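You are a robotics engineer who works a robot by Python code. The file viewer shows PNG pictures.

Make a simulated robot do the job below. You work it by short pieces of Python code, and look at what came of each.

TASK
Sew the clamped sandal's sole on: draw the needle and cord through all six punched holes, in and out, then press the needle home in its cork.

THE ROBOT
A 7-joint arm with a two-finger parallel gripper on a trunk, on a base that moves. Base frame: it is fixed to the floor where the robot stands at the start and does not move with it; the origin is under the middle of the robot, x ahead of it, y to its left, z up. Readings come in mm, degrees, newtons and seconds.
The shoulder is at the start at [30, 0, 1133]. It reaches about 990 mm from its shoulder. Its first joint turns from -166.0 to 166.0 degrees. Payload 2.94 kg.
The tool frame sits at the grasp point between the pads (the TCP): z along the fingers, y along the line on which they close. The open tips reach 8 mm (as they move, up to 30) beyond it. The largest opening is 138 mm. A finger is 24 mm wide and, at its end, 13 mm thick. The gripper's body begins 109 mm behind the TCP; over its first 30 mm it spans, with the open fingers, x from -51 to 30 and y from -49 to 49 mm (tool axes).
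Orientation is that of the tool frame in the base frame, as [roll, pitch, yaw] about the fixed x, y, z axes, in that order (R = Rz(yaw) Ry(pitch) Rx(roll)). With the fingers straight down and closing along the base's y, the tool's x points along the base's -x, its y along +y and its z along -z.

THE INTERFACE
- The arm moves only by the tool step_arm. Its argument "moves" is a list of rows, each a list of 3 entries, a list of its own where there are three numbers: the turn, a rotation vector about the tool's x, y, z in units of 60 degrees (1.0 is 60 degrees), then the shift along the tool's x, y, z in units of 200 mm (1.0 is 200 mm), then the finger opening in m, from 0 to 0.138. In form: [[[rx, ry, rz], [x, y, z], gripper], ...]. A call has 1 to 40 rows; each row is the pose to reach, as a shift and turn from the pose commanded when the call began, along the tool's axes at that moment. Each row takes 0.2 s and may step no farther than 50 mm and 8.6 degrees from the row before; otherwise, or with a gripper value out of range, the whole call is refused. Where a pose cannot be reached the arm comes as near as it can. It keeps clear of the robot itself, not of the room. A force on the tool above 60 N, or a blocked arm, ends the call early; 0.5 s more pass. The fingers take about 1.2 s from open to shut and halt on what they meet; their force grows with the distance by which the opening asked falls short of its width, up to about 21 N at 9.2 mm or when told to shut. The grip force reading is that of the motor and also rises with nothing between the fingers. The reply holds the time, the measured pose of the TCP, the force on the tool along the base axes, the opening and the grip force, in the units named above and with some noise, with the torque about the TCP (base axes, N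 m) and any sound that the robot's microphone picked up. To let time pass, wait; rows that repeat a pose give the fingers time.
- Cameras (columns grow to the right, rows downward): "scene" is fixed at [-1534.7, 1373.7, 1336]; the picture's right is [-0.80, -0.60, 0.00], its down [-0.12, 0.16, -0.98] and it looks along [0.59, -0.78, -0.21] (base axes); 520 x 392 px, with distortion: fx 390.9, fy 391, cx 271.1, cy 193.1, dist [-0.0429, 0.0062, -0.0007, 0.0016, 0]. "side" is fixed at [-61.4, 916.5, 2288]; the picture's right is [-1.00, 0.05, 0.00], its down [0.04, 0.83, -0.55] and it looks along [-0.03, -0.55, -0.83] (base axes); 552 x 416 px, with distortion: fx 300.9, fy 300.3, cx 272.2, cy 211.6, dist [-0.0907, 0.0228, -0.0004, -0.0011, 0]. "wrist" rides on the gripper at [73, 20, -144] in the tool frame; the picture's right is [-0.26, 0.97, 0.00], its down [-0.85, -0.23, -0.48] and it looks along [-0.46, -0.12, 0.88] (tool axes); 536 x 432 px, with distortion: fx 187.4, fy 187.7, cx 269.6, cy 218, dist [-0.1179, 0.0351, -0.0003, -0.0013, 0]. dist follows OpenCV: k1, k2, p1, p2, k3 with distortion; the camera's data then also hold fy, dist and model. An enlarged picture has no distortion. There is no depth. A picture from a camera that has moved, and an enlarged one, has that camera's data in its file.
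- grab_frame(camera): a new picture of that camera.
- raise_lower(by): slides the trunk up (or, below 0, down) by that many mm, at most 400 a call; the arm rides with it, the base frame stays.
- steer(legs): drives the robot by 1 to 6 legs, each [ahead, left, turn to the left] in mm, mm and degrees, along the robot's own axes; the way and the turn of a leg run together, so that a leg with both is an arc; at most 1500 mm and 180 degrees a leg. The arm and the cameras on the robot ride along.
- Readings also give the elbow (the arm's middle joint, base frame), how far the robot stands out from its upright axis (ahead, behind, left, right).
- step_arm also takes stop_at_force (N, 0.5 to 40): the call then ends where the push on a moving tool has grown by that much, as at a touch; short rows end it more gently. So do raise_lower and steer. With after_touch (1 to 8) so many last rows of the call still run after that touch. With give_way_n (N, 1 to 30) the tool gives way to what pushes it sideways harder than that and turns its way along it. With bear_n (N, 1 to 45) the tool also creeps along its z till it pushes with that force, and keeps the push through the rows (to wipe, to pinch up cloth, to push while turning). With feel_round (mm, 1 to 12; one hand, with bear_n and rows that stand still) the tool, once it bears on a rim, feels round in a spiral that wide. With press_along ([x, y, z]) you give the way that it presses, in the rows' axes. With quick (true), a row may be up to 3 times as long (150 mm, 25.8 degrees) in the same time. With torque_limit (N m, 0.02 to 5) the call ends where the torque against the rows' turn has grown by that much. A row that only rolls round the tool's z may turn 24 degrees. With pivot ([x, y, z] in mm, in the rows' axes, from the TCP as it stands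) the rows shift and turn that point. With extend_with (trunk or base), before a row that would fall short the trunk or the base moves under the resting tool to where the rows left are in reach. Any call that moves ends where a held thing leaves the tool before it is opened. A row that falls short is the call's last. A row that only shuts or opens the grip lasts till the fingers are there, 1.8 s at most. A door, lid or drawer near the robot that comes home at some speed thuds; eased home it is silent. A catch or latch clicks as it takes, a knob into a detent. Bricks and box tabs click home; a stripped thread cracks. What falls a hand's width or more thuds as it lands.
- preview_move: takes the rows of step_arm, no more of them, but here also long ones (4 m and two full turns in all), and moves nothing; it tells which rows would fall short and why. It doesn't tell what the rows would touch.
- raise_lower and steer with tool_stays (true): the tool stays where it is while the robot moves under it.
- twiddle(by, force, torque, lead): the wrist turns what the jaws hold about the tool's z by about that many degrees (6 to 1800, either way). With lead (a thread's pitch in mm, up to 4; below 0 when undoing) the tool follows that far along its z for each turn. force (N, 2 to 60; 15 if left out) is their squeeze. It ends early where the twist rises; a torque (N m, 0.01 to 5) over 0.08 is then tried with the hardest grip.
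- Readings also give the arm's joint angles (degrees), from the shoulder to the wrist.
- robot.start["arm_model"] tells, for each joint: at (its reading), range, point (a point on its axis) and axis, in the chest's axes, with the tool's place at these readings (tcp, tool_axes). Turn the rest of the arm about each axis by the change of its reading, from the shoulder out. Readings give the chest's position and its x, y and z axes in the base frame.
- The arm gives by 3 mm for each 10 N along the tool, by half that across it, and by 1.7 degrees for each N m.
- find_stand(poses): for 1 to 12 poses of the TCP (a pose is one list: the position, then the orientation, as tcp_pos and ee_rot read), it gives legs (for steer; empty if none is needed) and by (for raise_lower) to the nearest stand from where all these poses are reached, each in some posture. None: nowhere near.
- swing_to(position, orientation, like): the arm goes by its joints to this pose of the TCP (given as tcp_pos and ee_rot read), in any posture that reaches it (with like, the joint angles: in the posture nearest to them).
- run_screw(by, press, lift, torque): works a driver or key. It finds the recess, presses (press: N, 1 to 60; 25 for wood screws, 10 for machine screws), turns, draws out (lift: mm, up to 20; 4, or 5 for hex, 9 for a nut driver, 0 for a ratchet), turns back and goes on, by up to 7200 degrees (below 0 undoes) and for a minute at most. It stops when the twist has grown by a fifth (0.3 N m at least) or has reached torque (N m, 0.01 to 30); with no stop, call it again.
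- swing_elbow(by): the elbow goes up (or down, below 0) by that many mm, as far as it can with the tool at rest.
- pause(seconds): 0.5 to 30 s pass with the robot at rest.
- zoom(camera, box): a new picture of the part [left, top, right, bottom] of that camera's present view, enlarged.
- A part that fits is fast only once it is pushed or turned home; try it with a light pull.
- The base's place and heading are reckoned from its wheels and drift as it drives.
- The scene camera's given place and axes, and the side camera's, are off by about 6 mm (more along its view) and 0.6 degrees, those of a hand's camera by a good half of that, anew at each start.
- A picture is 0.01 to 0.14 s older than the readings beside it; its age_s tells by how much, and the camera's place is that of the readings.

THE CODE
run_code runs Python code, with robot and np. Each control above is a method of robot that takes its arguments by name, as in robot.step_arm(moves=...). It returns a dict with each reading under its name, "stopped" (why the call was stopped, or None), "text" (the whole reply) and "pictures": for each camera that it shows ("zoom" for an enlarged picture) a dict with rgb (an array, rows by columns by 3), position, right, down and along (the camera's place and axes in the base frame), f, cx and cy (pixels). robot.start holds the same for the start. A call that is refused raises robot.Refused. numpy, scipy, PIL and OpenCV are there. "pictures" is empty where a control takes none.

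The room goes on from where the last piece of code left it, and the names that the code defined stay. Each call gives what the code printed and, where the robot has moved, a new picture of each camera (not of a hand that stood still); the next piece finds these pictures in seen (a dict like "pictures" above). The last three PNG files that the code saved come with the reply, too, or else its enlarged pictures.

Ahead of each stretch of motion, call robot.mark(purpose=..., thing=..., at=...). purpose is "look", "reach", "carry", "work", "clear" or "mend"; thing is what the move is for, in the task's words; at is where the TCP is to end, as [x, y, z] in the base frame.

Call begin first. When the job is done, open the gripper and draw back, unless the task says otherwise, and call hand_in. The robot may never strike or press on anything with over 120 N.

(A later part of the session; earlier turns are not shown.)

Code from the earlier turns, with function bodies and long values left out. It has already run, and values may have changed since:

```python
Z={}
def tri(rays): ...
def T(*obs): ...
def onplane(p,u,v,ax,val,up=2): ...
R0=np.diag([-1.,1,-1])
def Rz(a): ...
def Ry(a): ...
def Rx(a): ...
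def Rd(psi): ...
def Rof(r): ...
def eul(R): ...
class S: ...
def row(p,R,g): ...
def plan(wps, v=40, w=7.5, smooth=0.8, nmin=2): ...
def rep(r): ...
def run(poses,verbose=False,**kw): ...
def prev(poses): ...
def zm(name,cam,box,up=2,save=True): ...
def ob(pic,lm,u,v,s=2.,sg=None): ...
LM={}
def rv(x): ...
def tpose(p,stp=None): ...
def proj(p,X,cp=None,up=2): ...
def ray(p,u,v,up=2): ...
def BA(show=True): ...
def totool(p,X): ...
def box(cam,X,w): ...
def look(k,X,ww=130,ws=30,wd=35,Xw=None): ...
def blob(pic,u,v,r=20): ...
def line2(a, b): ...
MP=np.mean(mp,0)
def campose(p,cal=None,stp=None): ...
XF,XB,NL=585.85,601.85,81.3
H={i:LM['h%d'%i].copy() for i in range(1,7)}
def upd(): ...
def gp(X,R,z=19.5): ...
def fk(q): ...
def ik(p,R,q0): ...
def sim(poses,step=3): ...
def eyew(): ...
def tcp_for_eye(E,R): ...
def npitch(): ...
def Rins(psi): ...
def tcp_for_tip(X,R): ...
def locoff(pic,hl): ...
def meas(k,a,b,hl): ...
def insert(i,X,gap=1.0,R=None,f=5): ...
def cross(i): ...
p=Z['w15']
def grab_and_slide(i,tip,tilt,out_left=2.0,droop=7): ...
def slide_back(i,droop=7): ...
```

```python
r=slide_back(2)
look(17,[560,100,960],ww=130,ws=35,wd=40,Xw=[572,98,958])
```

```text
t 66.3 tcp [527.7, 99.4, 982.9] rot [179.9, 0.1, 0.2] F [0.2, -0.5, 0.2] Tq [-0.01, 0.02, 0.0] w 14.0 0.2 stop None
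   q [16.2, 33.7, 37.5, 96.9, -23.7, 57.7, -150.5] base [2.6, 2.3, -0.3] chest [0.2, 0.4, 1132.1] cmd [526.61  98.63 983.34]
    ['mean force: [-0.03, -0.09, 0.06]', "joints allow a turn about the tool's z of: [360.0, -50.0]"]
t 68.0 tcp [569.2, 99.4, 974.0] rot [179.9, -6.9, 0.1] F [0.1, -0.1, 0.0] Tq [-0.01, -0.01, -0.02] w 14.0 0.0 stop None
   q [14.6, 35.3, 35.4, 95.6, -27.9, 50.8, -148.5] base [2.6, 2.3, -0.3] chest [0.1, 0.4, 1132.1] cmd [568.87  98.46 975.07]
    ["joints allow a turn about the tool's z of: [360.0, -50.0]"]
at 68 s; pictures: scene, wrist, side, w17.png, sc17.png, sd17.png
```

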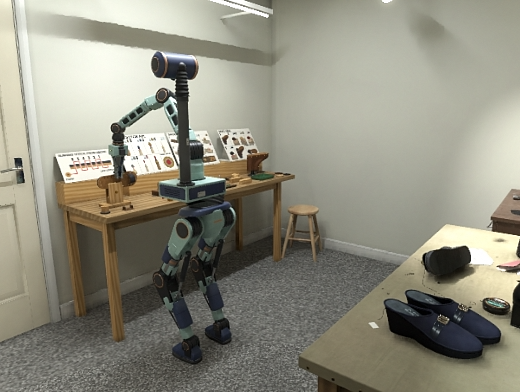

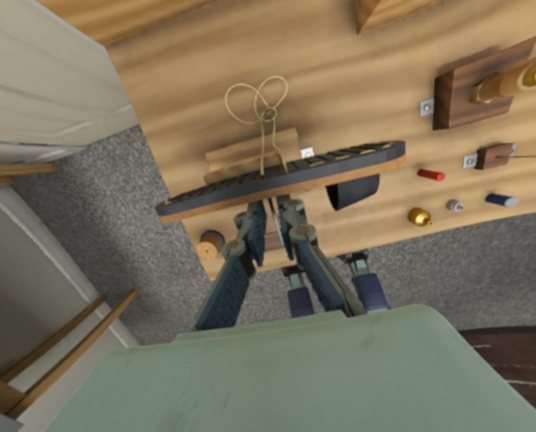

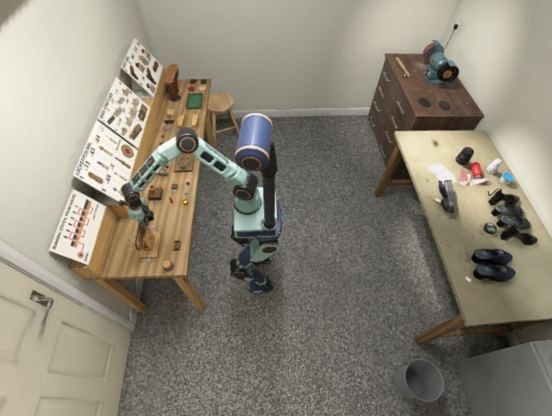

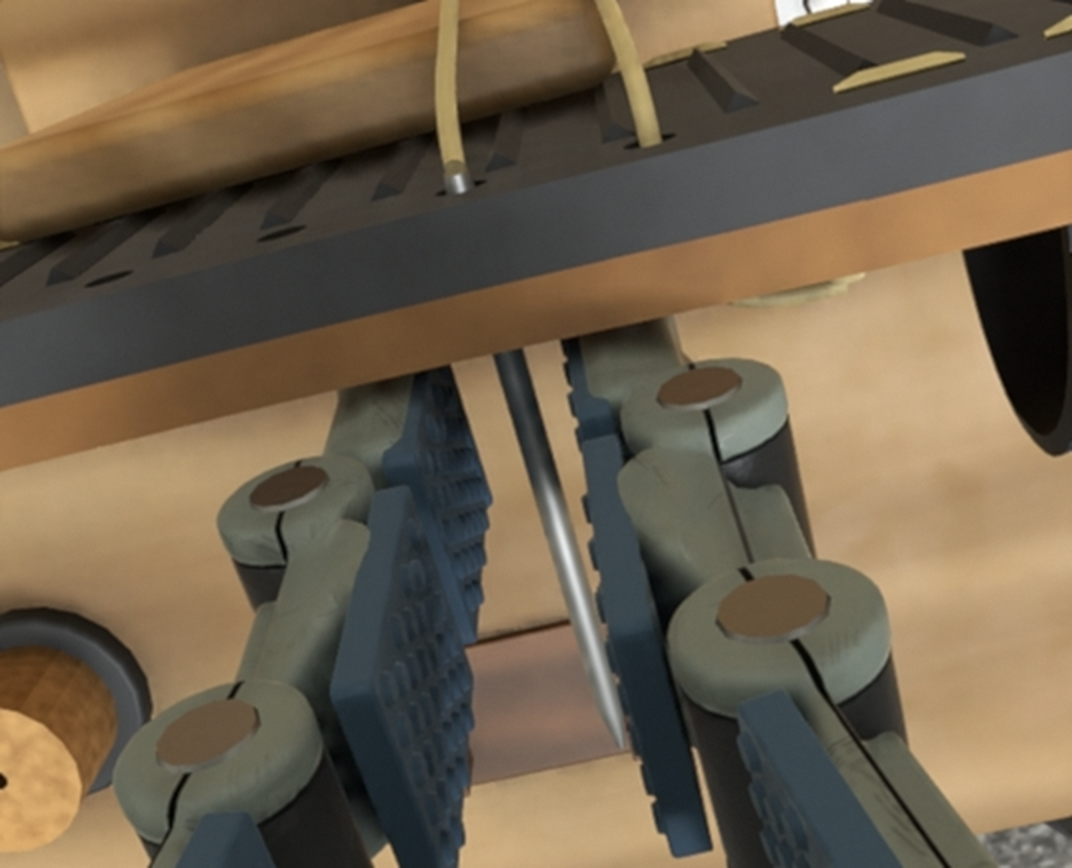

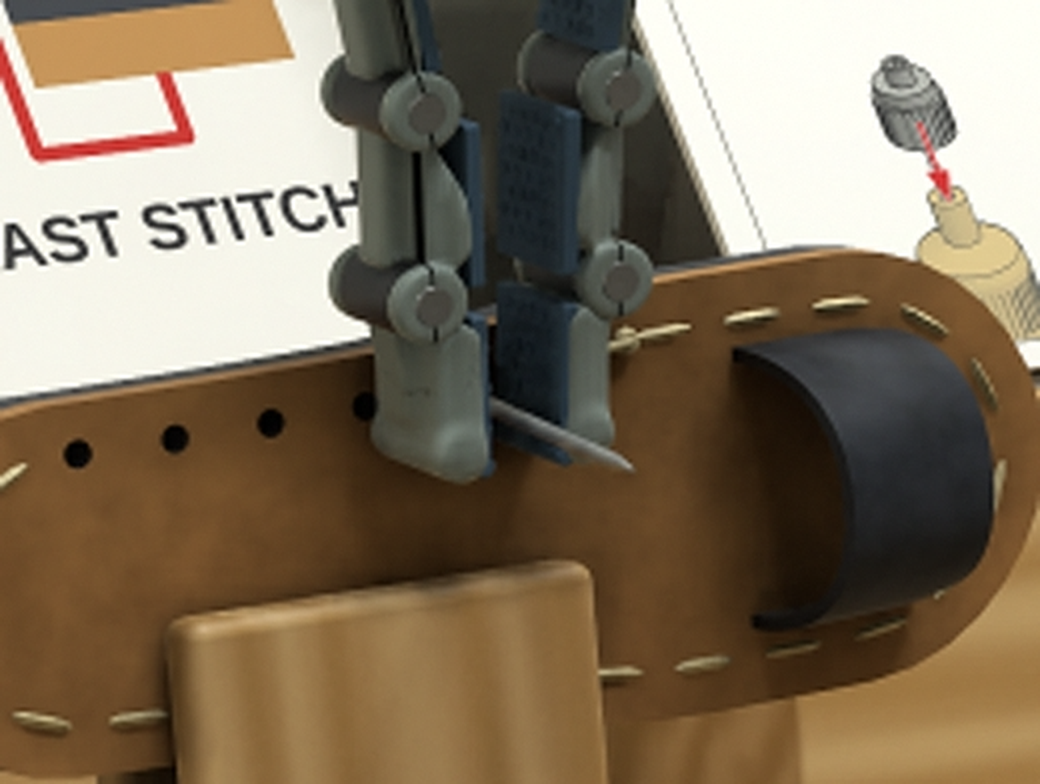

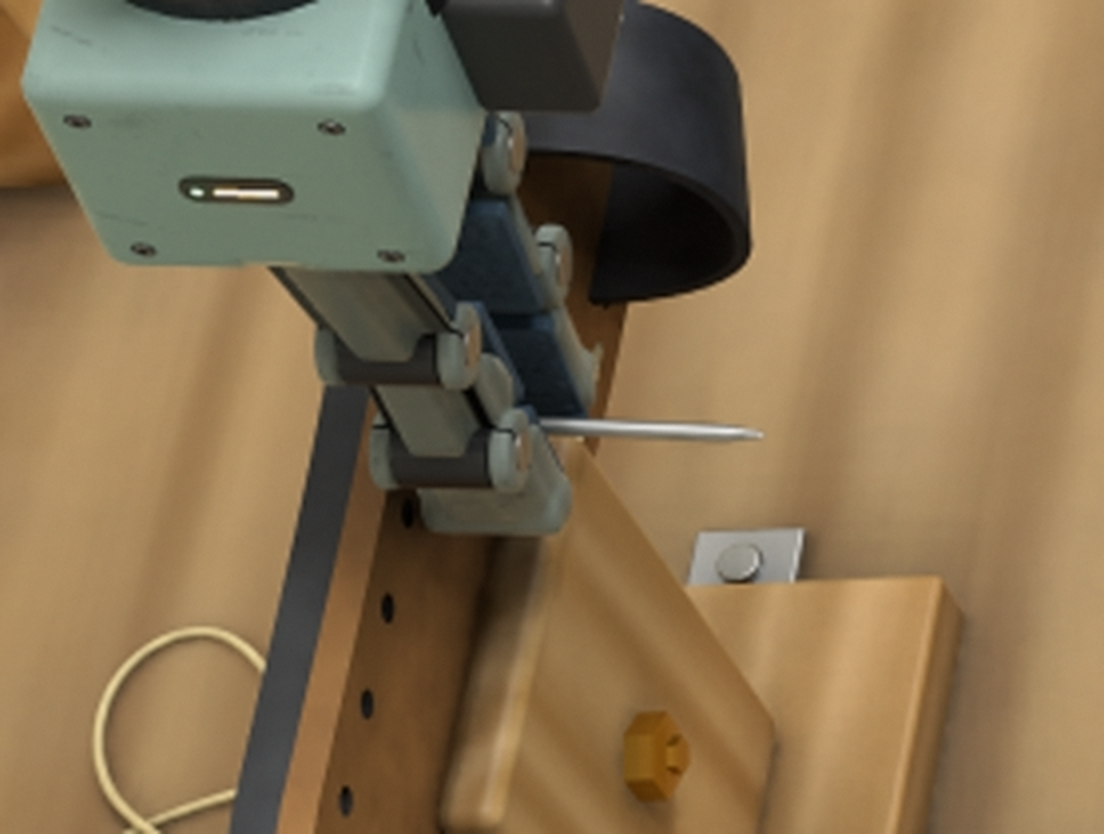

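```python
def set_needle(tip,i):
    sg=1 if i%2 else -1;c=np.array([(XF+XB)/2,H[i][1],H[i][2]]);d=(c-tip)/np.linalg.norm(c-tip)
    t,Rm=np.array(S.last['tcp_pos']),Rof(S.last);S.tip=Rm.T@(tip-t);S.eye=Rm.T@(tip+d*NL-t);S.tip[1]=S.eye[1]=0;S.tip[2]-=.7;S.eye[2]-=.7;print('tip',S.tip,'eye',S.eye,'pitch',npitch())
def drawn(i): return np.linalg.norm(eyew()-[XB if i%2 else XF,*H[i][1:]])
X=meas(17,(636,471),(765,435),[4,5,6]);set_needle(X,2)
def front_up(i,L):
    y,z=H[i][1:];d=-S.R[:,0];Rt=Ry(-92)@R0;E=np.array([552,y,z+np.sqrt(L**2-34**2)]);pt=tcp_for_eye(E,Rt);zt=pt[2]
    f=lambda a:z+20+(zt-z-20)*a
    return [(S.p+d*27,S.R,0,10),([512,y+5,z+45],Rd(160),0,22),([500,y+8,f(.25)],Ry(-12)@Rd(95),0),([515,y+3,f(.52)],Ry(-45)@Rd(35),0),([528,y,f(.78)],Ry(-72)@Rd(0),0),(pt,Rt,0)]
wp=front_up(2,765);ps=plan(wp,v=42,w=8,smooth=0.6);print(len(ps));sim(ps,4);rr=prev(wp)
```

```text
off [ 0.24 -0.25] [-0.2   0.28] X [523.65  98.59 947.31] [0.3, 0.3] tool [-48.43   0.7   21.02]
tip [-48.43   0.    20.32] eye [32.81  0.   17.03] pitch 2.3259864162402635
35
[568.  98. 975.] [  15.   35.   35.   96.  -28.   51. -149.] 0.0
[531. 100. 983.] [  15.   31.   35.  101.  -24.   52. -142.] 0.0
[ 509.  104. 1049.] [  14.   22.   33.  100.  -13.   59. -120.] 0.0
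[ 503.  106. 1129.] [ 13.  12.  30.  99.  -8.  62. -93.] 0.0
[ 503.  105. 1216.] [ 13.   2.  27.  96.  -3.  63. -68.] 0.0
[ 510.  103. 1312.] [ 16.  -8.  26.  96.   1.  57. -45.] 0.0
[ 518.  101. 1421.] [ 21. -15.  29.  90.   0.  53. -18.] 0.0
[ 527.   99. 1564.] [ 28. -17.  32.  80.   2.  45.   4.] 0.0
[ 533.   98. 1724.] [ 37. -11.  43.  60.  -8.  41.  14.] 0.0
[ 534.   98. 1755.] [ 39.  -8.  48.  54. -14.  41.  16.] 0.0
every row is in reach
at 68 s; pictures: scene, wrist, side
```

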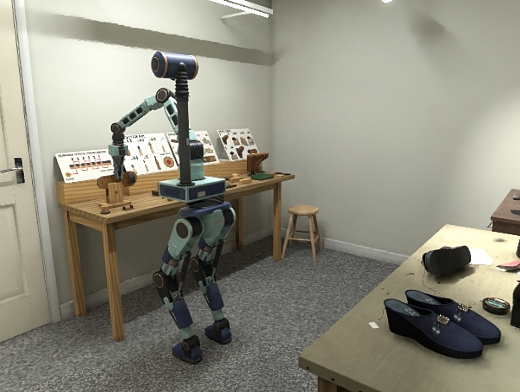

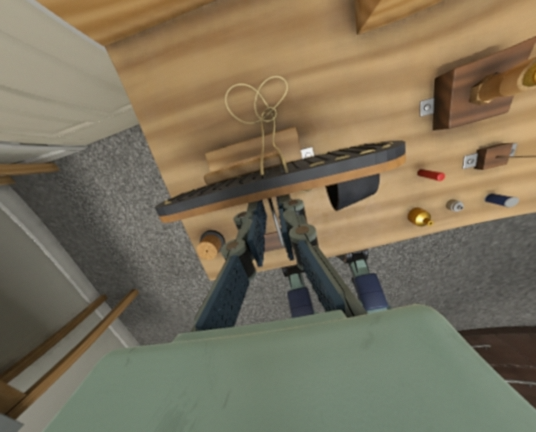

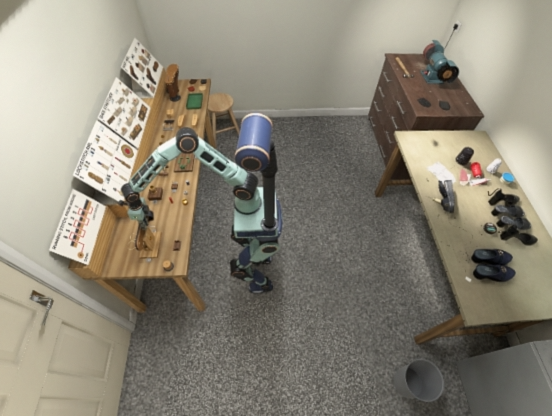

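```python
r=run([(S.p,S.R,0)]);assert r['grip_width']>2
wp=front_up(2,755);ps=plan(wp,v=42,w=8,smooth=0.6)
robot.mark(purpose='work',thing='draw cord through hole 2',at=(wp[-1][0]+[0,0,52]).tolist())
r=run(ps);print('drawn',drawn(2))
look(18,[595,100,950],ww=0,ws=40,wd=50)
```

```text
t 68.5 tcp [571.2, 99.5, 973.8] rot [179.9, -6.8, 0.0] F [0.7, -0.9, -0.1] Tq [-0.04, 0.03, -0.03] w 2.8 17.9 stop None
   q [14.7, 35.3, 35.4, 95.6, -27.9, 50.8, -148.5] base [2.6, 2.3, -0.3] chest [0.2, 0.3, 1132.1] cmd [568.87  98.46 975.07]
    ['mean force: [-0.31, -0.59, -0.11]', "joints allow a turn about the tool's z of: [360.0, -50.0]"]
t 76.8 tcp [534.1, 98.8, 1745.0] rot [-5.9, 87.8, -5.8] F [-0.6, -0.1, 0.3] Tq [-0.01, -0.04, 0.01] w 2.8 17.6 stop None
   q [86.0, 11.9, 130.7, 58.4, -64.4, 50.4, 38.1] base [2.6, 2.3, -0.3] chest [0.2, -0.6, 1132.1] cmd [ 533.84   98.46 1745.14]
    ["joints allow a turn about the tool's z of: [140.0, -210.0]"]
drawn 754.897789752527
at 77 s; pictures: scene, wrist, side, sc18.png, sd18.png
```

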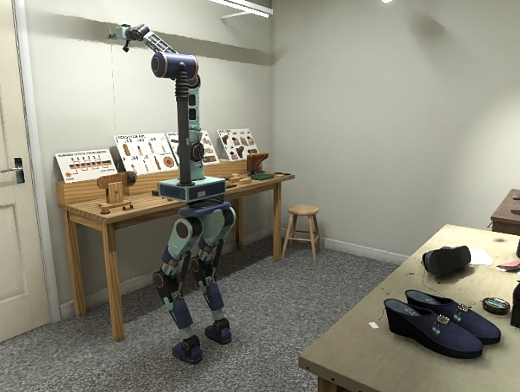

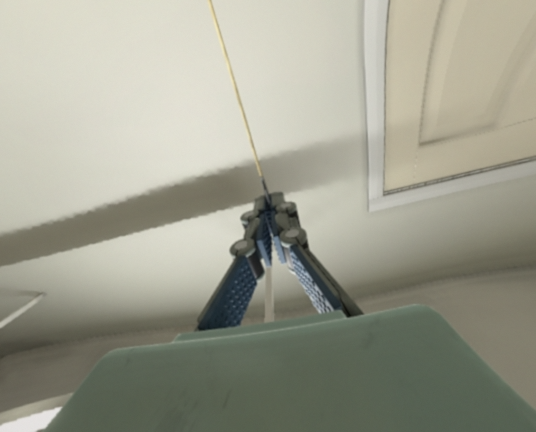

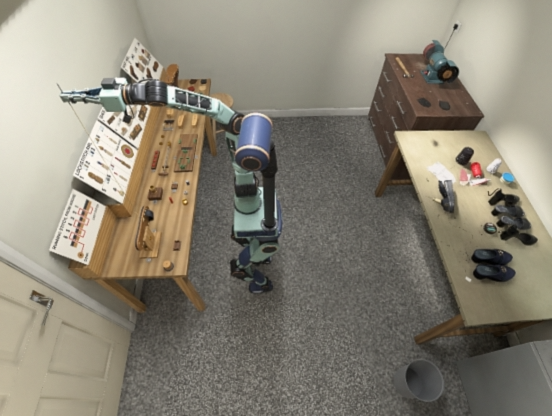

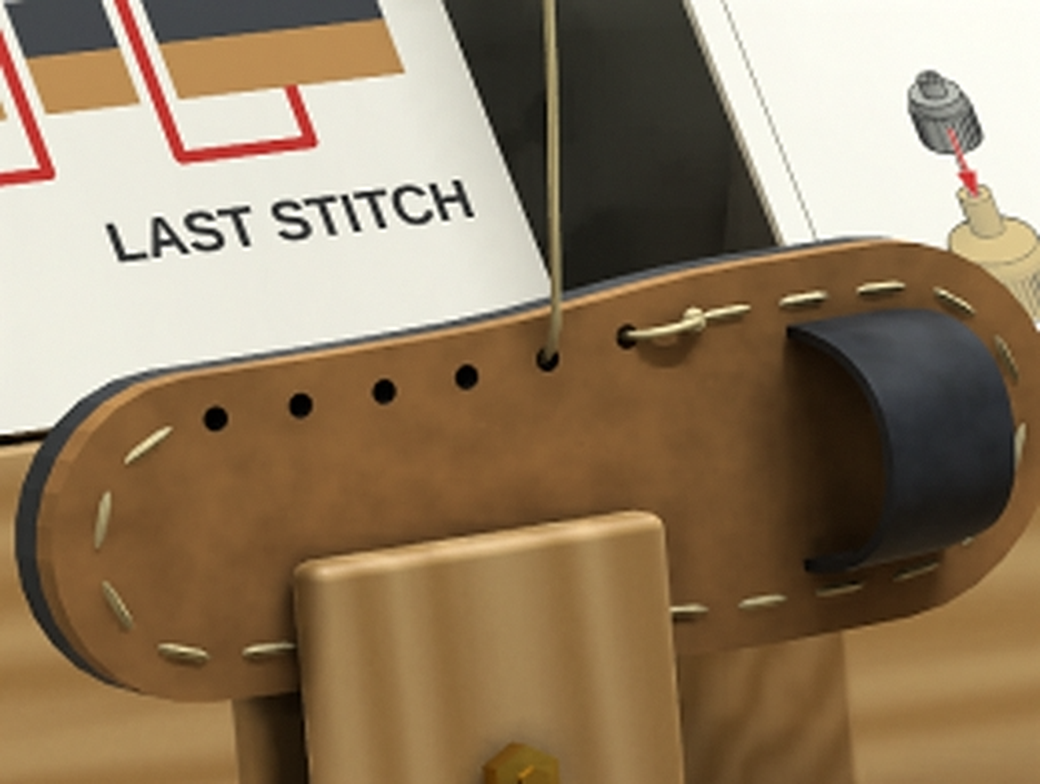

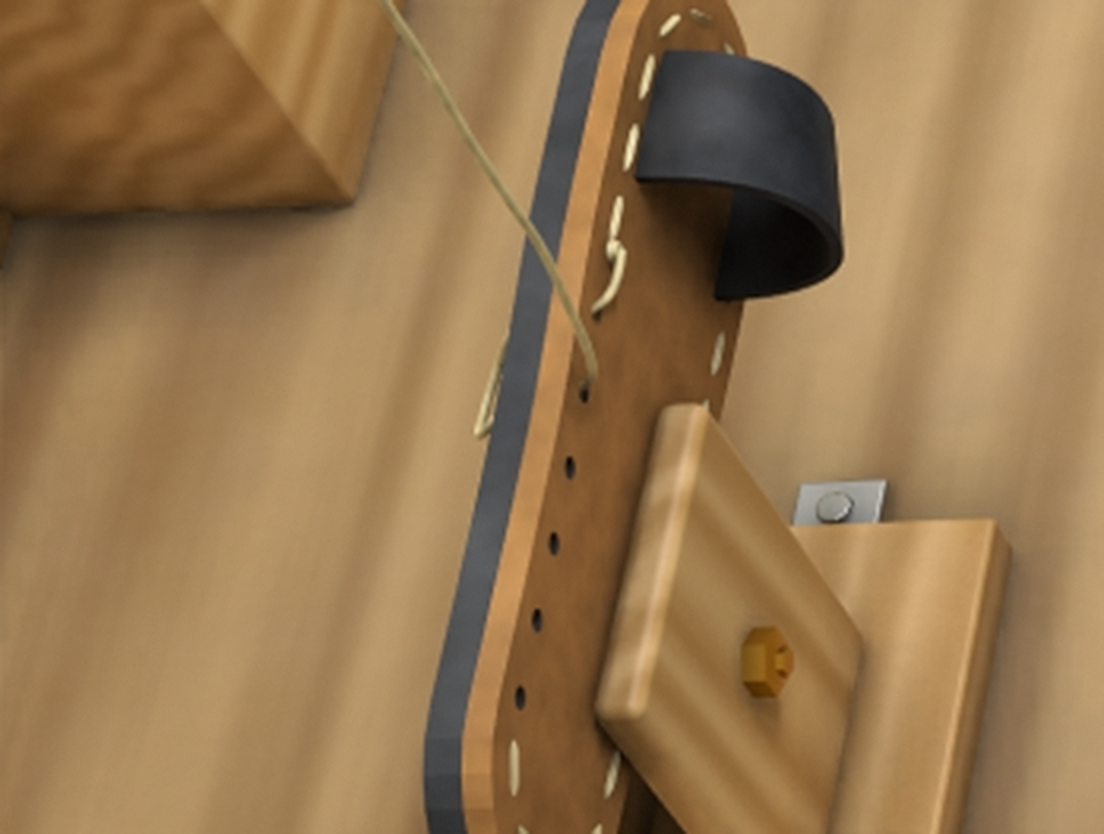

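```python
def snug(i,L,f=3.0):
    h=np.array([XB if i%2 else XF,*H[i][1:]]);d=eyew()-h;n=np.linalg.norm(d);d/=n
    wp=[(S.p+d*(L-n),S.R,0,2.2)]
    if L-n>16: wp=[(S.p+d*(L-n-13),S.R,0,5)]+wp
    r=run(plan(wp,smooth=0.3)+[wp[-1][:3]]*2,stop_at_force=f);print('drawn',drawn(i));return r
r=snug(2,811)
look(19,[595,100,950],ww=0,ws=40,wd=40);zm('w19','wrist',[220,150,310,222]);
```

```text
t 82.4 tcp [530.9, 97.8, 1799.4] rot [-6.6, 88.0, -6.5] F [0.1, -0.4, -1.0] Tq [-0.02, 0.01, 0.02] w 2.8 18.1 stop None
   q [20.5, 11.1, 73.8, 30.0, -62.6, 61.2, 22.9] base [2.6, 2.3, -0.3] chest [0.3, -0.6, 1132.3] cmd [ 531.35   98.48 1801.19]
    ['mean force: [0.05, 0.08, -1.19]', "joints allow a turn about the tool's z of: [150.0, -190.0]"]
drawn 809.328025024638
at 82 s; pictures: scene, wrist, side, sc19.png, sd19.png, w19.png
```

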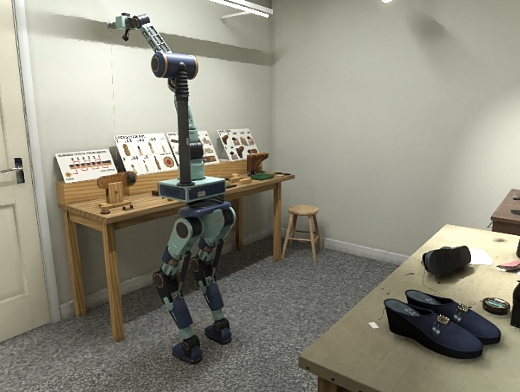

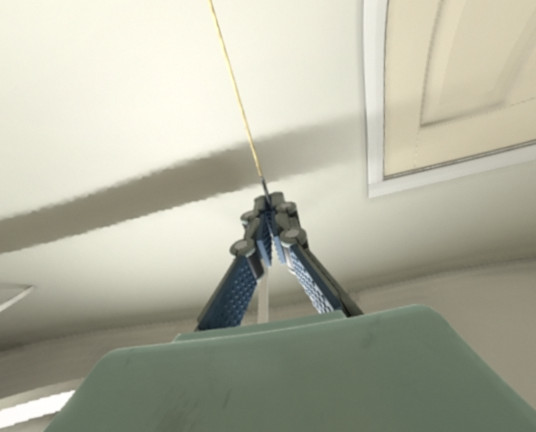

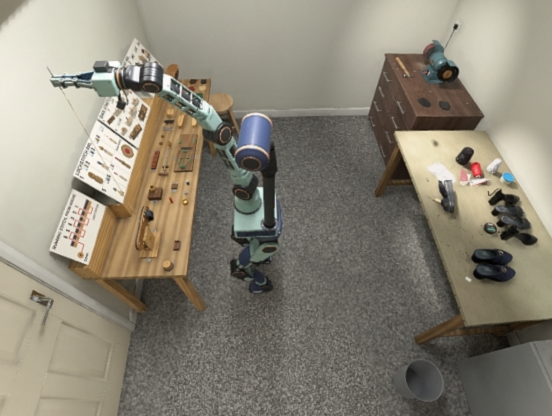

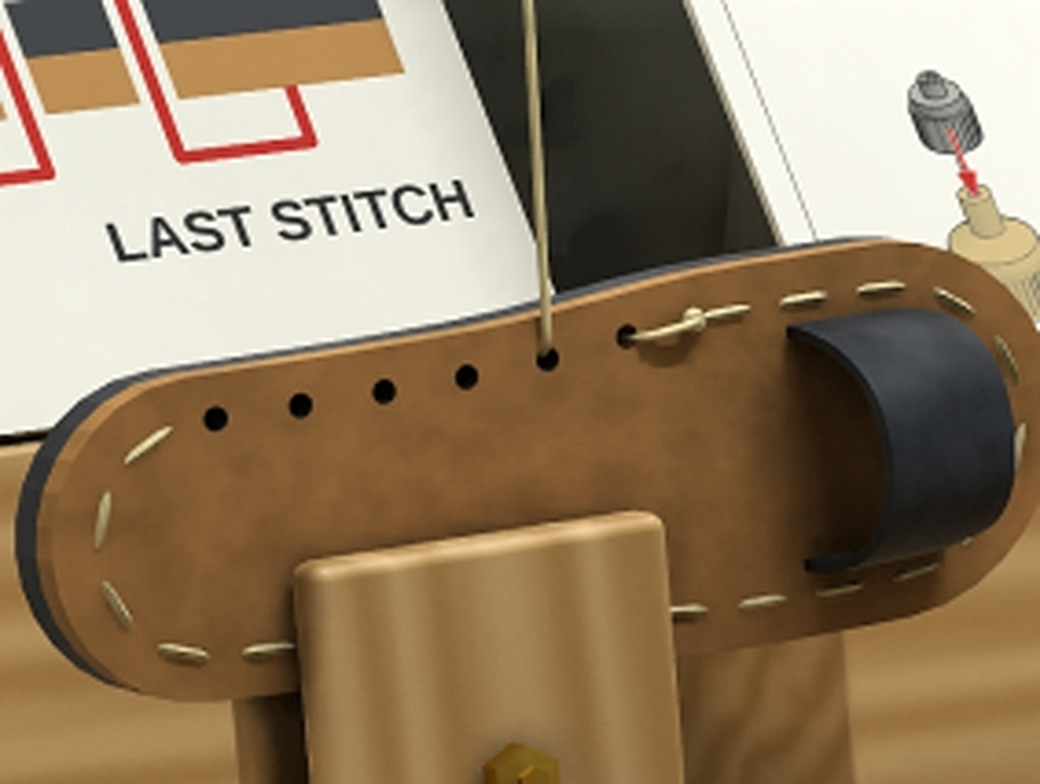

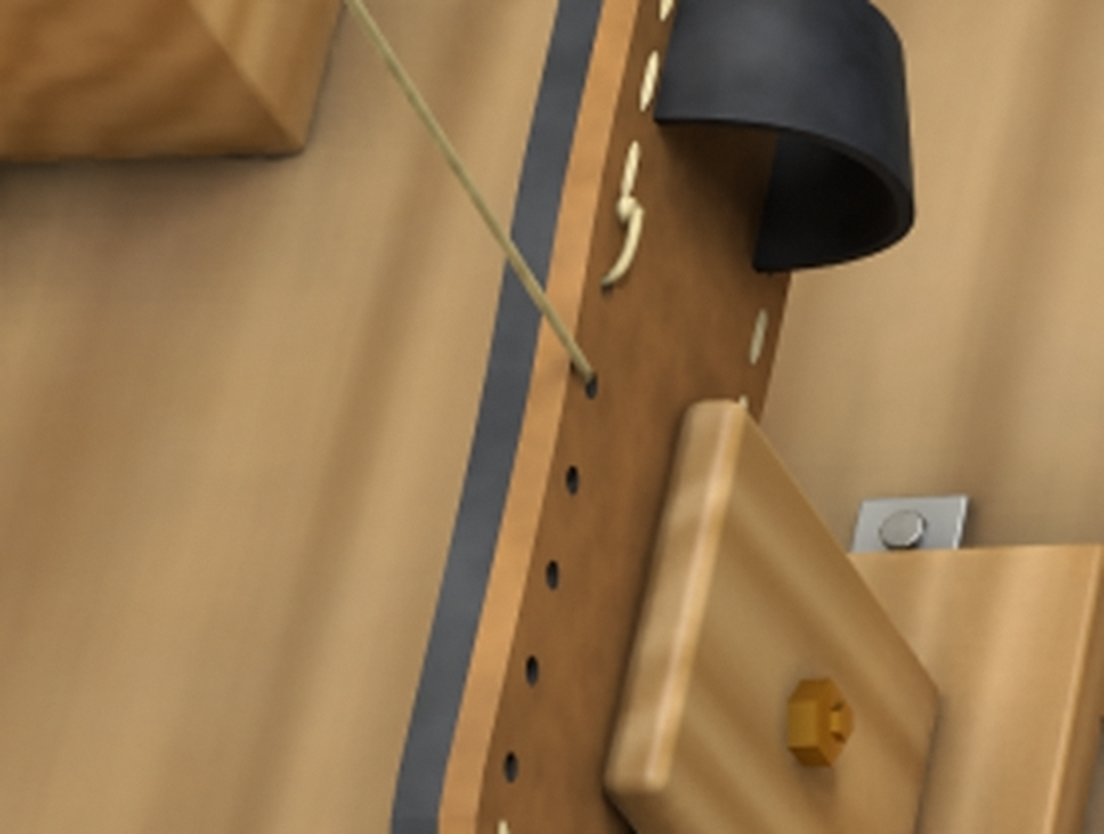

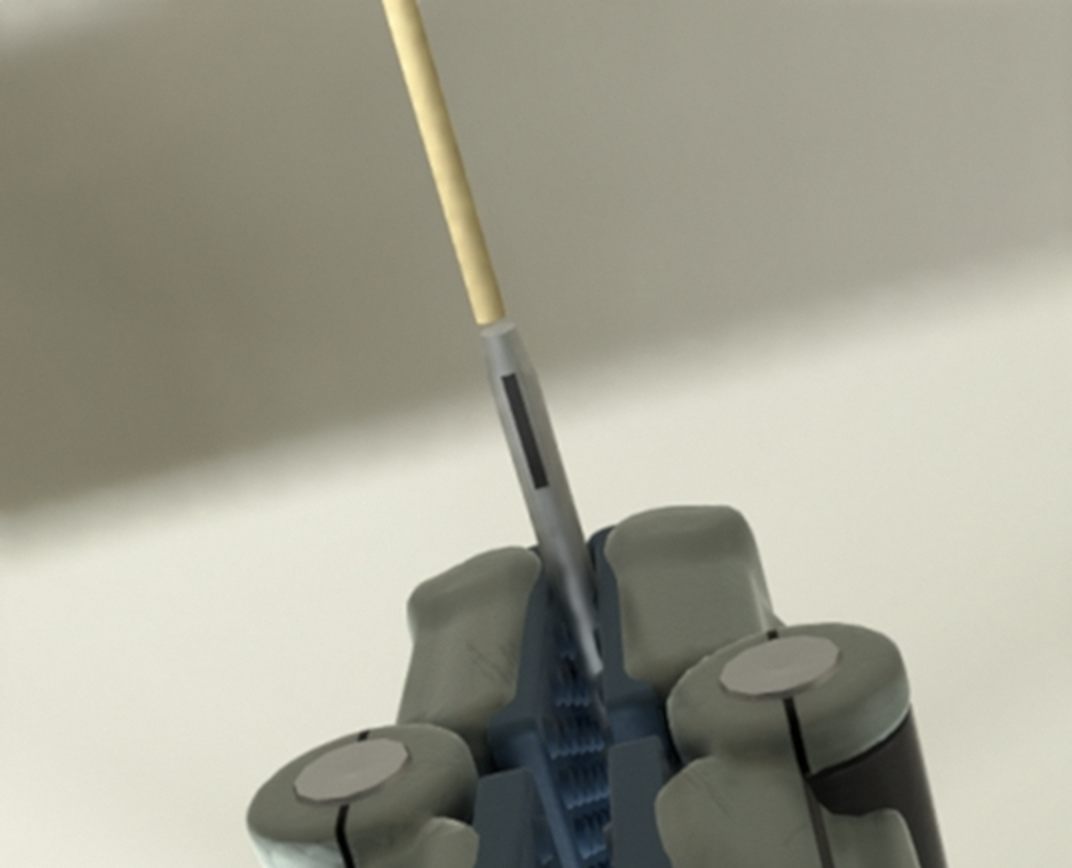

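```python
def front_down(i,ylay):
    Rn=Rins(0);pn=tcp_for_tip([XF-18,H[i][1],H[i][2]+2],Rn);z0=S.p[2];f=lambda a:pn[2]+(z0-pn[2])*a
    return [([540,(S.p[1]+ylay)/2,f(.75)],Ry(-66)@R0,0),([535,ylay,f(.45)],Ry(-36)@R0,0),([518,ylay,f(.15)],Ry(-10)@R0,0),(pn,Rn,0,30)]
wp=front_down(3,75);ps=plan(wp,v=42,w=8);print(len(ps));rr=prev(wp)
if 'every row' in rr['text']:
    robot.mark(purpose='carry',thing='needle to hole 3',at=wp[-1][0].tolist())
    r=run(ps)
    look(20,[560,125,960],ww=0,ws=35,wd=40);zm('sc20b','scene',[92,165,152,215])
```

```text
25
every row is in reach
t 88.5 tcp [518.9, 120.1, 975.5] rot [179.9, 2.4, 180.0] F [-0.1, -0.3, -0.4] Tq [0.0, 0.0, 0.0] w 2.8 18.0 stop None
   q [30.8, 44.8, 64.4, 100.8, -46.8, 62.7, 49.3] base [2.6, 2.3, -0.3] chest [0.2, -0.6, 1132.5] cmd [518.64 119.25 977.56]
    ["joints allow a turn about the tool's z of: [200.0, -230.0]"]
at 89 s; pictures: scene, wrist, side, sc20.png, sd20.png, sc20b.png
```

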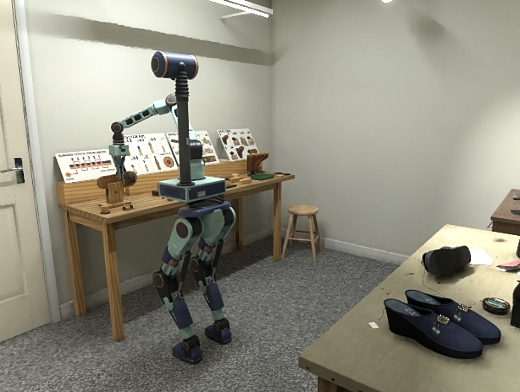

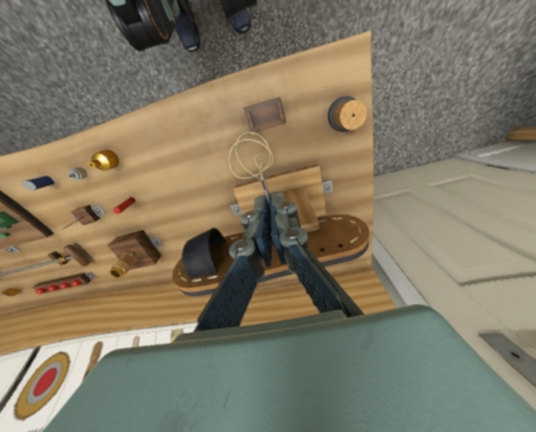

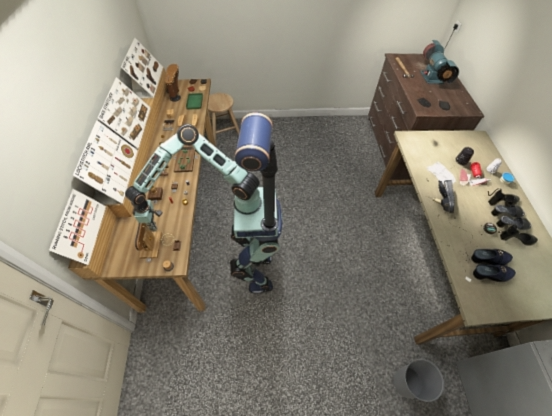

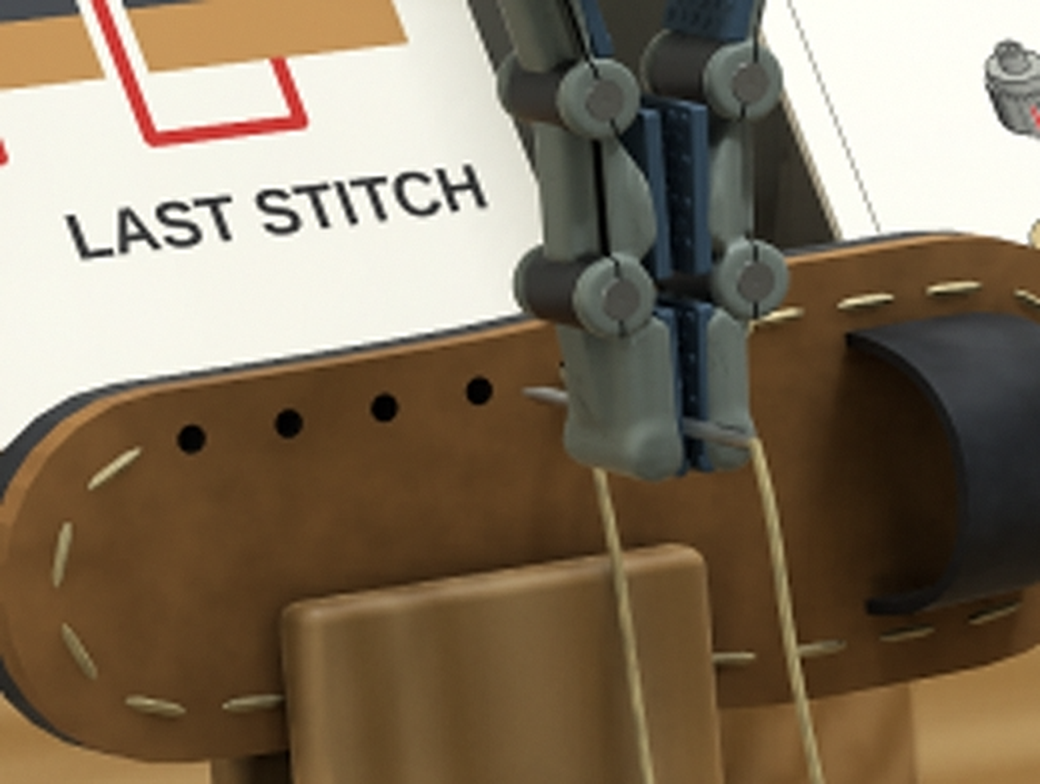

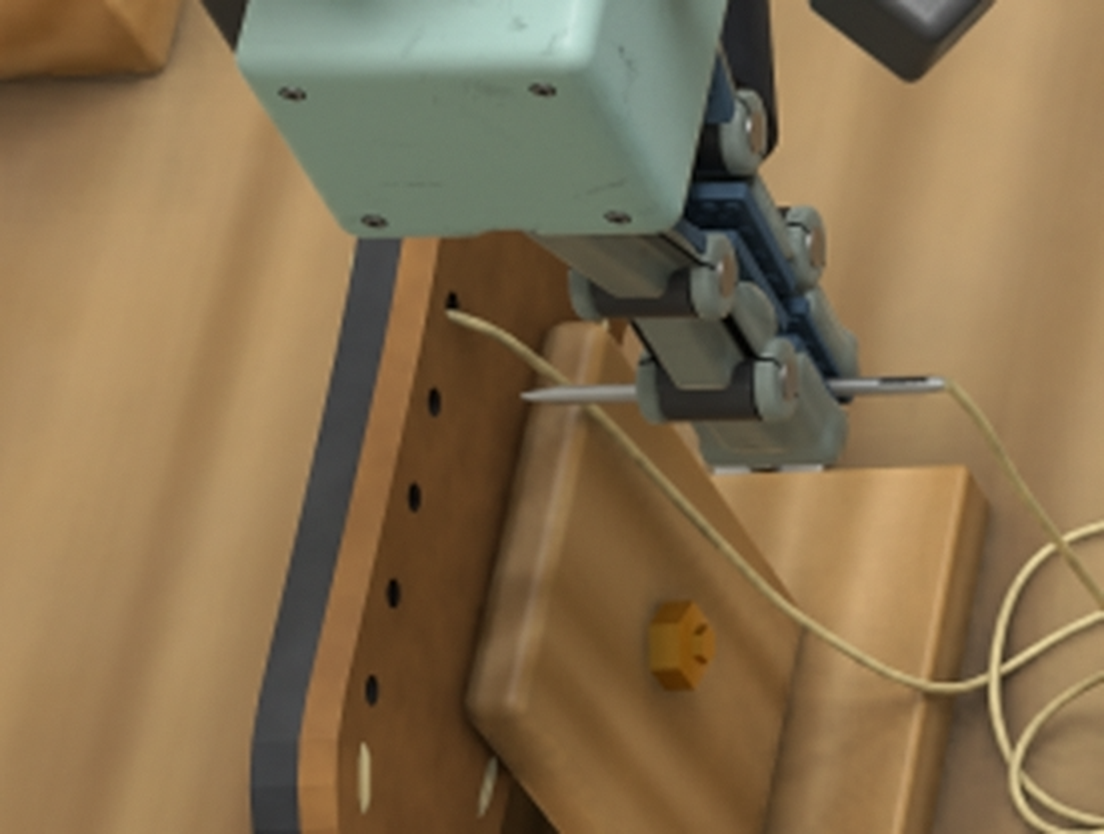

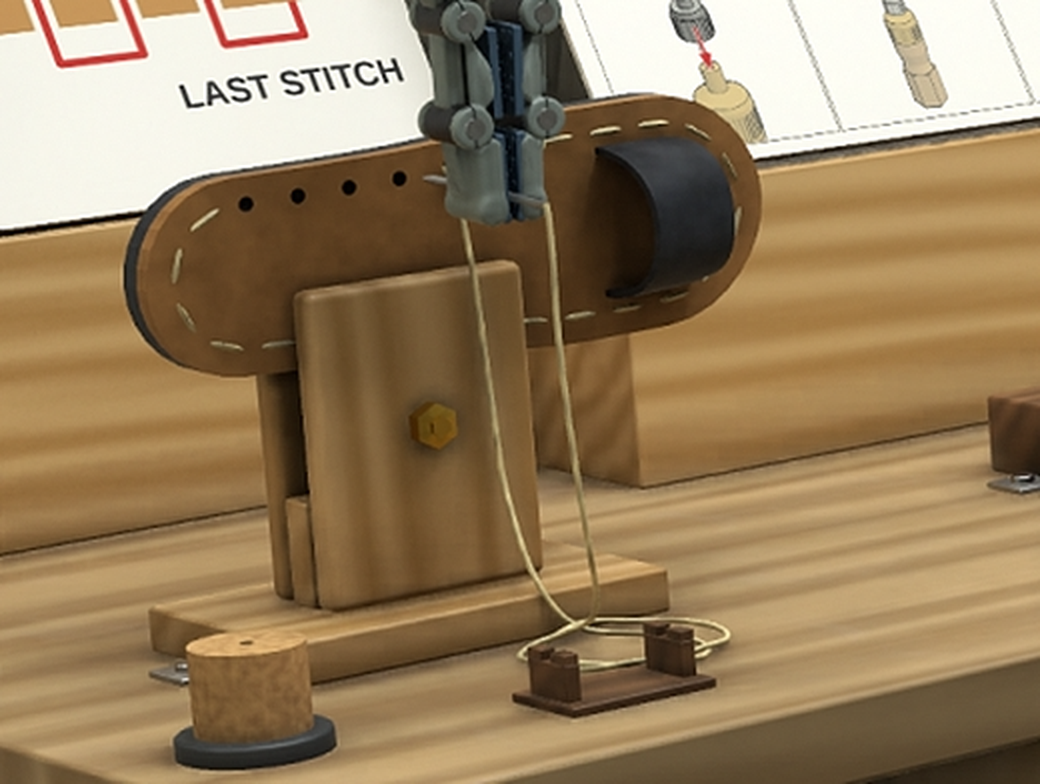

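```python
X=meas(20,(521,391),(519,397),[3,4,5,6]);E=meas(20,(752,441),(944,384),[3,4,5,6]);print(H[3],np.linalg.norm(X-E))
ds=[]
for lm,sg,a,b in(('T_d3',(1,1),(622,299),(790,382)),('T_d3',(1,-1),(757,281),(817,245)),('T_m3',(1,1),(605,100),(725,275)),('T_m3',(1,-1),(750,82),(757,131))):
    P=meas(20,a,b,[3,4,5,6]);ds.append(P-Rof(S.last)@(LM[lm]*[*sg,1]))
pw=robot.grab_frame(camera='wrist')['pictures']['wrist']
print('visual tcp',np.mean(ds,0),'read',S.last['tcp_pos'],'cmd',S.p,'cam',pw['position']-Rof(S.last)@MP,'fk',fk(S.last['joint angles'])[0])
```

```text
off [ 0.18 -0.11] [-0.06  0.8 ] X [568.68 120.07 959.03] [0.0, 0.0] tool [-49.04  -0.06  18.54]
off [ 0.18 -0.11] [-0.06  0.8 ] X [487.48 119.85 957.15] [0.0, 0.0] tool [32.16 -0.28 17.02]
[585.88 119.25 957.21] 81.21566577051277
off [ 0.18 -0.11] [-0.06  0.8 ] X [505.02 135.   985.81] [0.2, 0.2] tool [ 13.44  14.92 -10.85]
off [ 0.18 -0.11] [-0.06  0.8 ] X [505.21 104.84 985.74] [0.1, 0.1] tool [ 13.25 -15.24 -10.83]
off [ 0.18 -0.11] [-0.06  0.8 ] X [ 503.87  135.53 1025.73] [0.1, 0.1] tool [ 12.91  15.52 -50.79]
off [ 0.18 -0.11] [-0.06  0.8 ] X [ 503.38  104.08 1025.87] [0.1, 0.1] tool [ 13.4  -15.93 -51.  ]
visual tcp [518.84 119.91 976.84] read [518.9, 120.1, 975.5] cmd [518.64 119.25 977.56] cam [519.84 119.16 977.05] fk [519.13 118.91 976.39]
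at 90 s; pictures: none, as the robot has not moved
```

```python
def insert(i,X,t,gap=0.8,R=None,f=5):
    sg=1 if i%2 else -1;face=XF if i%2 else XB
    S.tip=S.R.T@(X-np.array(t))
    R=S.R if R is None else R
    pa=tcp_for_tip([face-sg*7,H[i][1],H[i][2]],R)
    lead=max(sg*(R@[-12,0,29.])[0],sg*(R@[-12,0,6.])[0])
    pb=pa.copy();pb[0]=face-sg*(lead+gap);print(pa,pb,'tip ends',pb+R@S.tip)
    robot.mark(purpose='work',thing='needle through hole %d'%i,at=pb.tolist())
    return run(plan([(pa,R,0),(pb,R,0)],v=5,smooth=0.35),stop_at_force=f)
r=insert(3,X,(S.p+np.mean(ds,0))/2,R=Ry(-1.1)@R0)
look(21,[600,120,960],ww=0,ws=35,wd=40)
```

```text
[529.31 118.76 976.45] [572.5  118.76 976.45] tip ends [622.03 119.25 957.21]
t 92.7 tcp [573.0, 118.6, 975.2] rot [179.8, 1.3, 179.9] F [1.0, 0.1, -0.1] Tq [0.03, 0.02, -0.02] w 2.8 17.7 stop None
   q [25.3, 51.3, 61.6, 87.1, -47.6, 69.1, 44.1] base [2.6, 2.3, -0.3] chest [0.2, -0.8, 1131.9] cmd [572.5  118.76 976.45]
    ["joints allow a turn about the tool's z of: [200.0, -230.0]"]
at 93 s; pictures: scene, wrist, side, sc21.png, sd21.png
```

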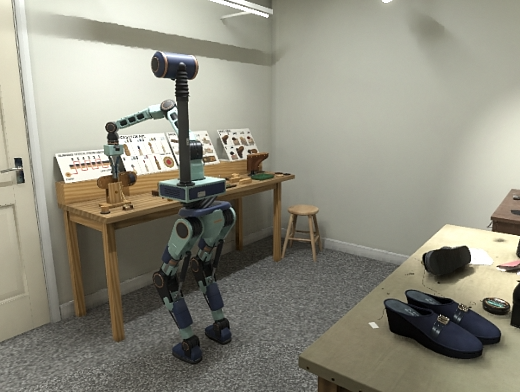

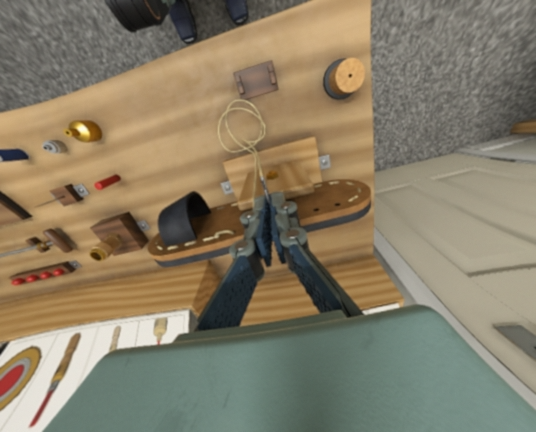

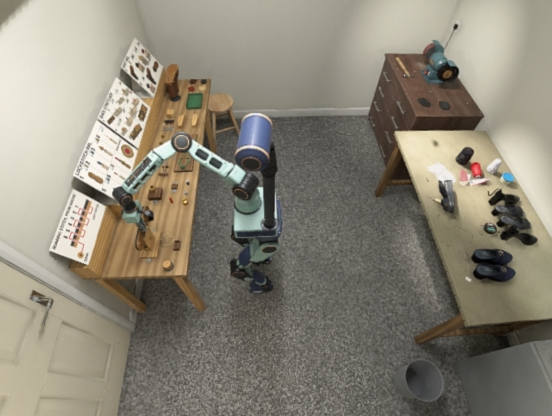

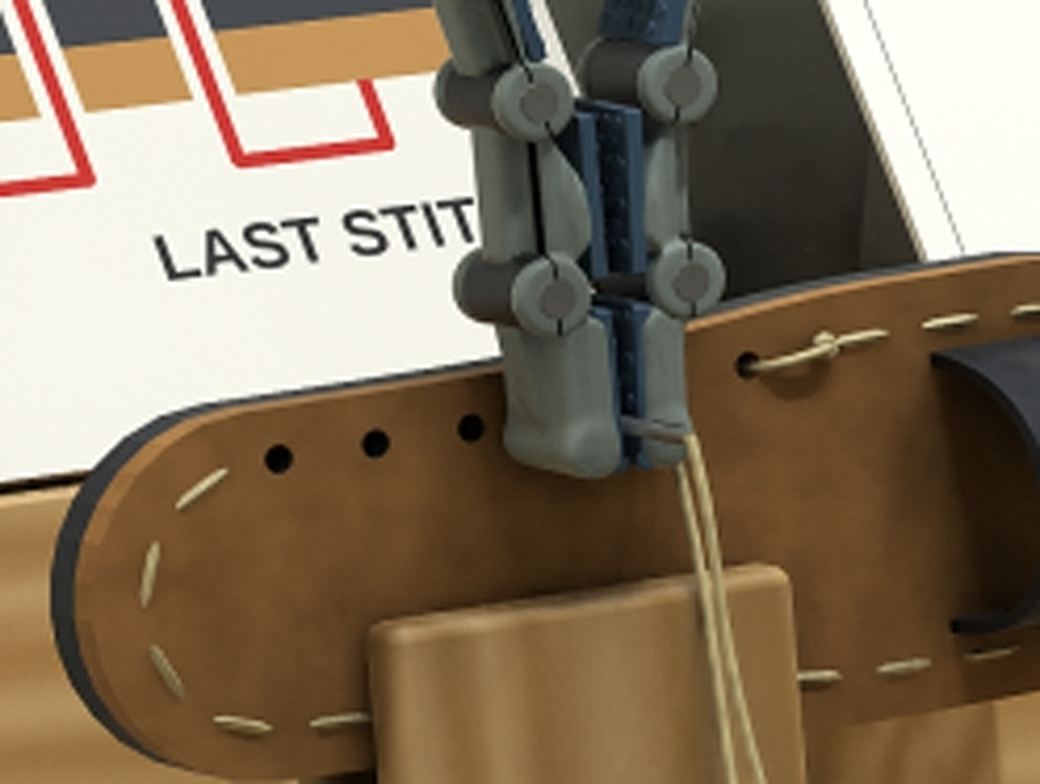

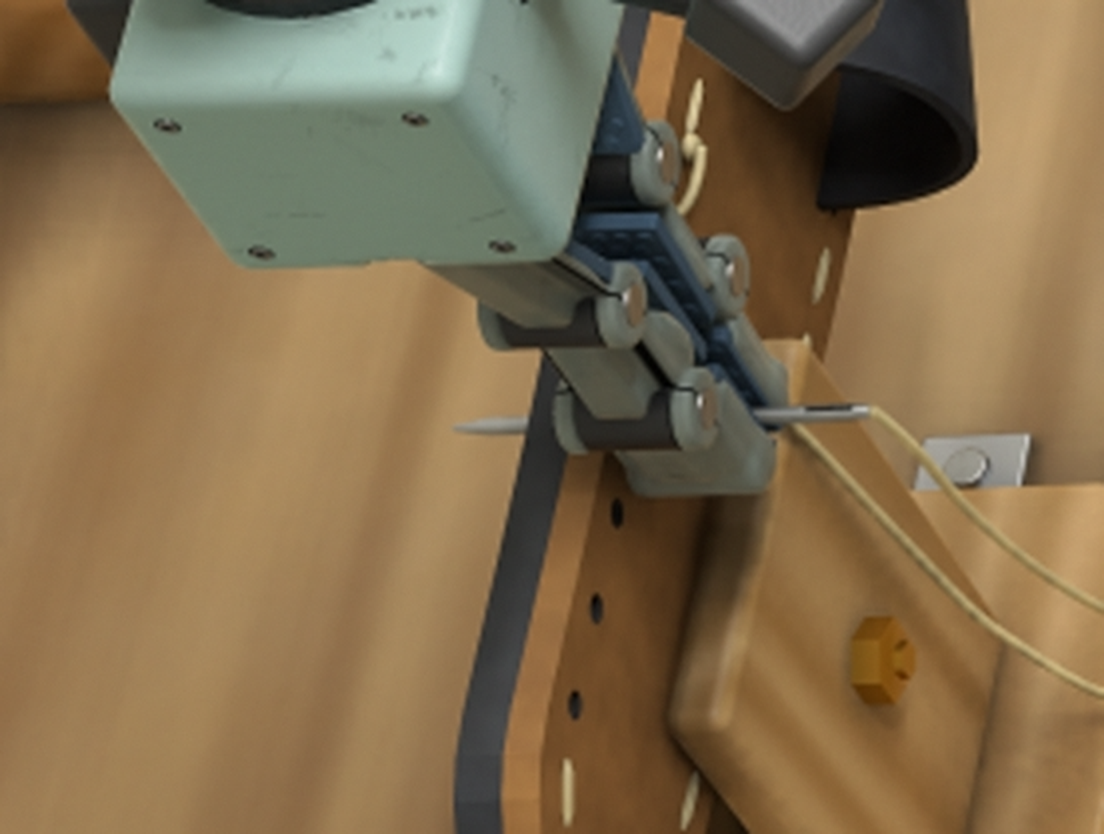

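```python
r=cross(3)
look(22,[590,120,960],ww=140,ws=35,wd=40,Xw=[585,119,957])
```

```text
t 93.8 tcp [572.7, 118.6, 975.2] rot [179.7, 1.3, -180.0] F [0.0, 0.3, 0.8] Tq [0.0, -0.02, -0.03] w 14.1 0.0 stop None
   q [25.3, 51.3, 61.6, 87.2, -47.6, 69.1, 44.1] base [2.6, 2.3, -0.3] chest [0.1, -0.8, 1132.0] cmd [572.5  118.76 976.45]
    ['mean force: [0.45, -0.22, -0.12]', "joints allow a turn about the tool's z of: [200.0, -230.0]"]
t 95.7 tcp [615.6, 120.9, 997.9] rot [179.8, -0.2, 180.0] F [-0.6, -0.1, -0.8] Tq [-0.04, 0.02, 0.02] w 14.1 0.0 stop None
   q [19.7, 55.7, 60.5, 72.0, -47.1, 77.7, 38.2] base [2.6, 2.3, -0.3] chest [0.9, -0.5, 1132.1] cmd [616.35 119.25 999.21]
    ["joints allow a turn about the tool's z of: [180.0, -220.0]"]
at 96 s; pictures: scene, wrist, side, w22.png, sc22.png, sd22.png
```

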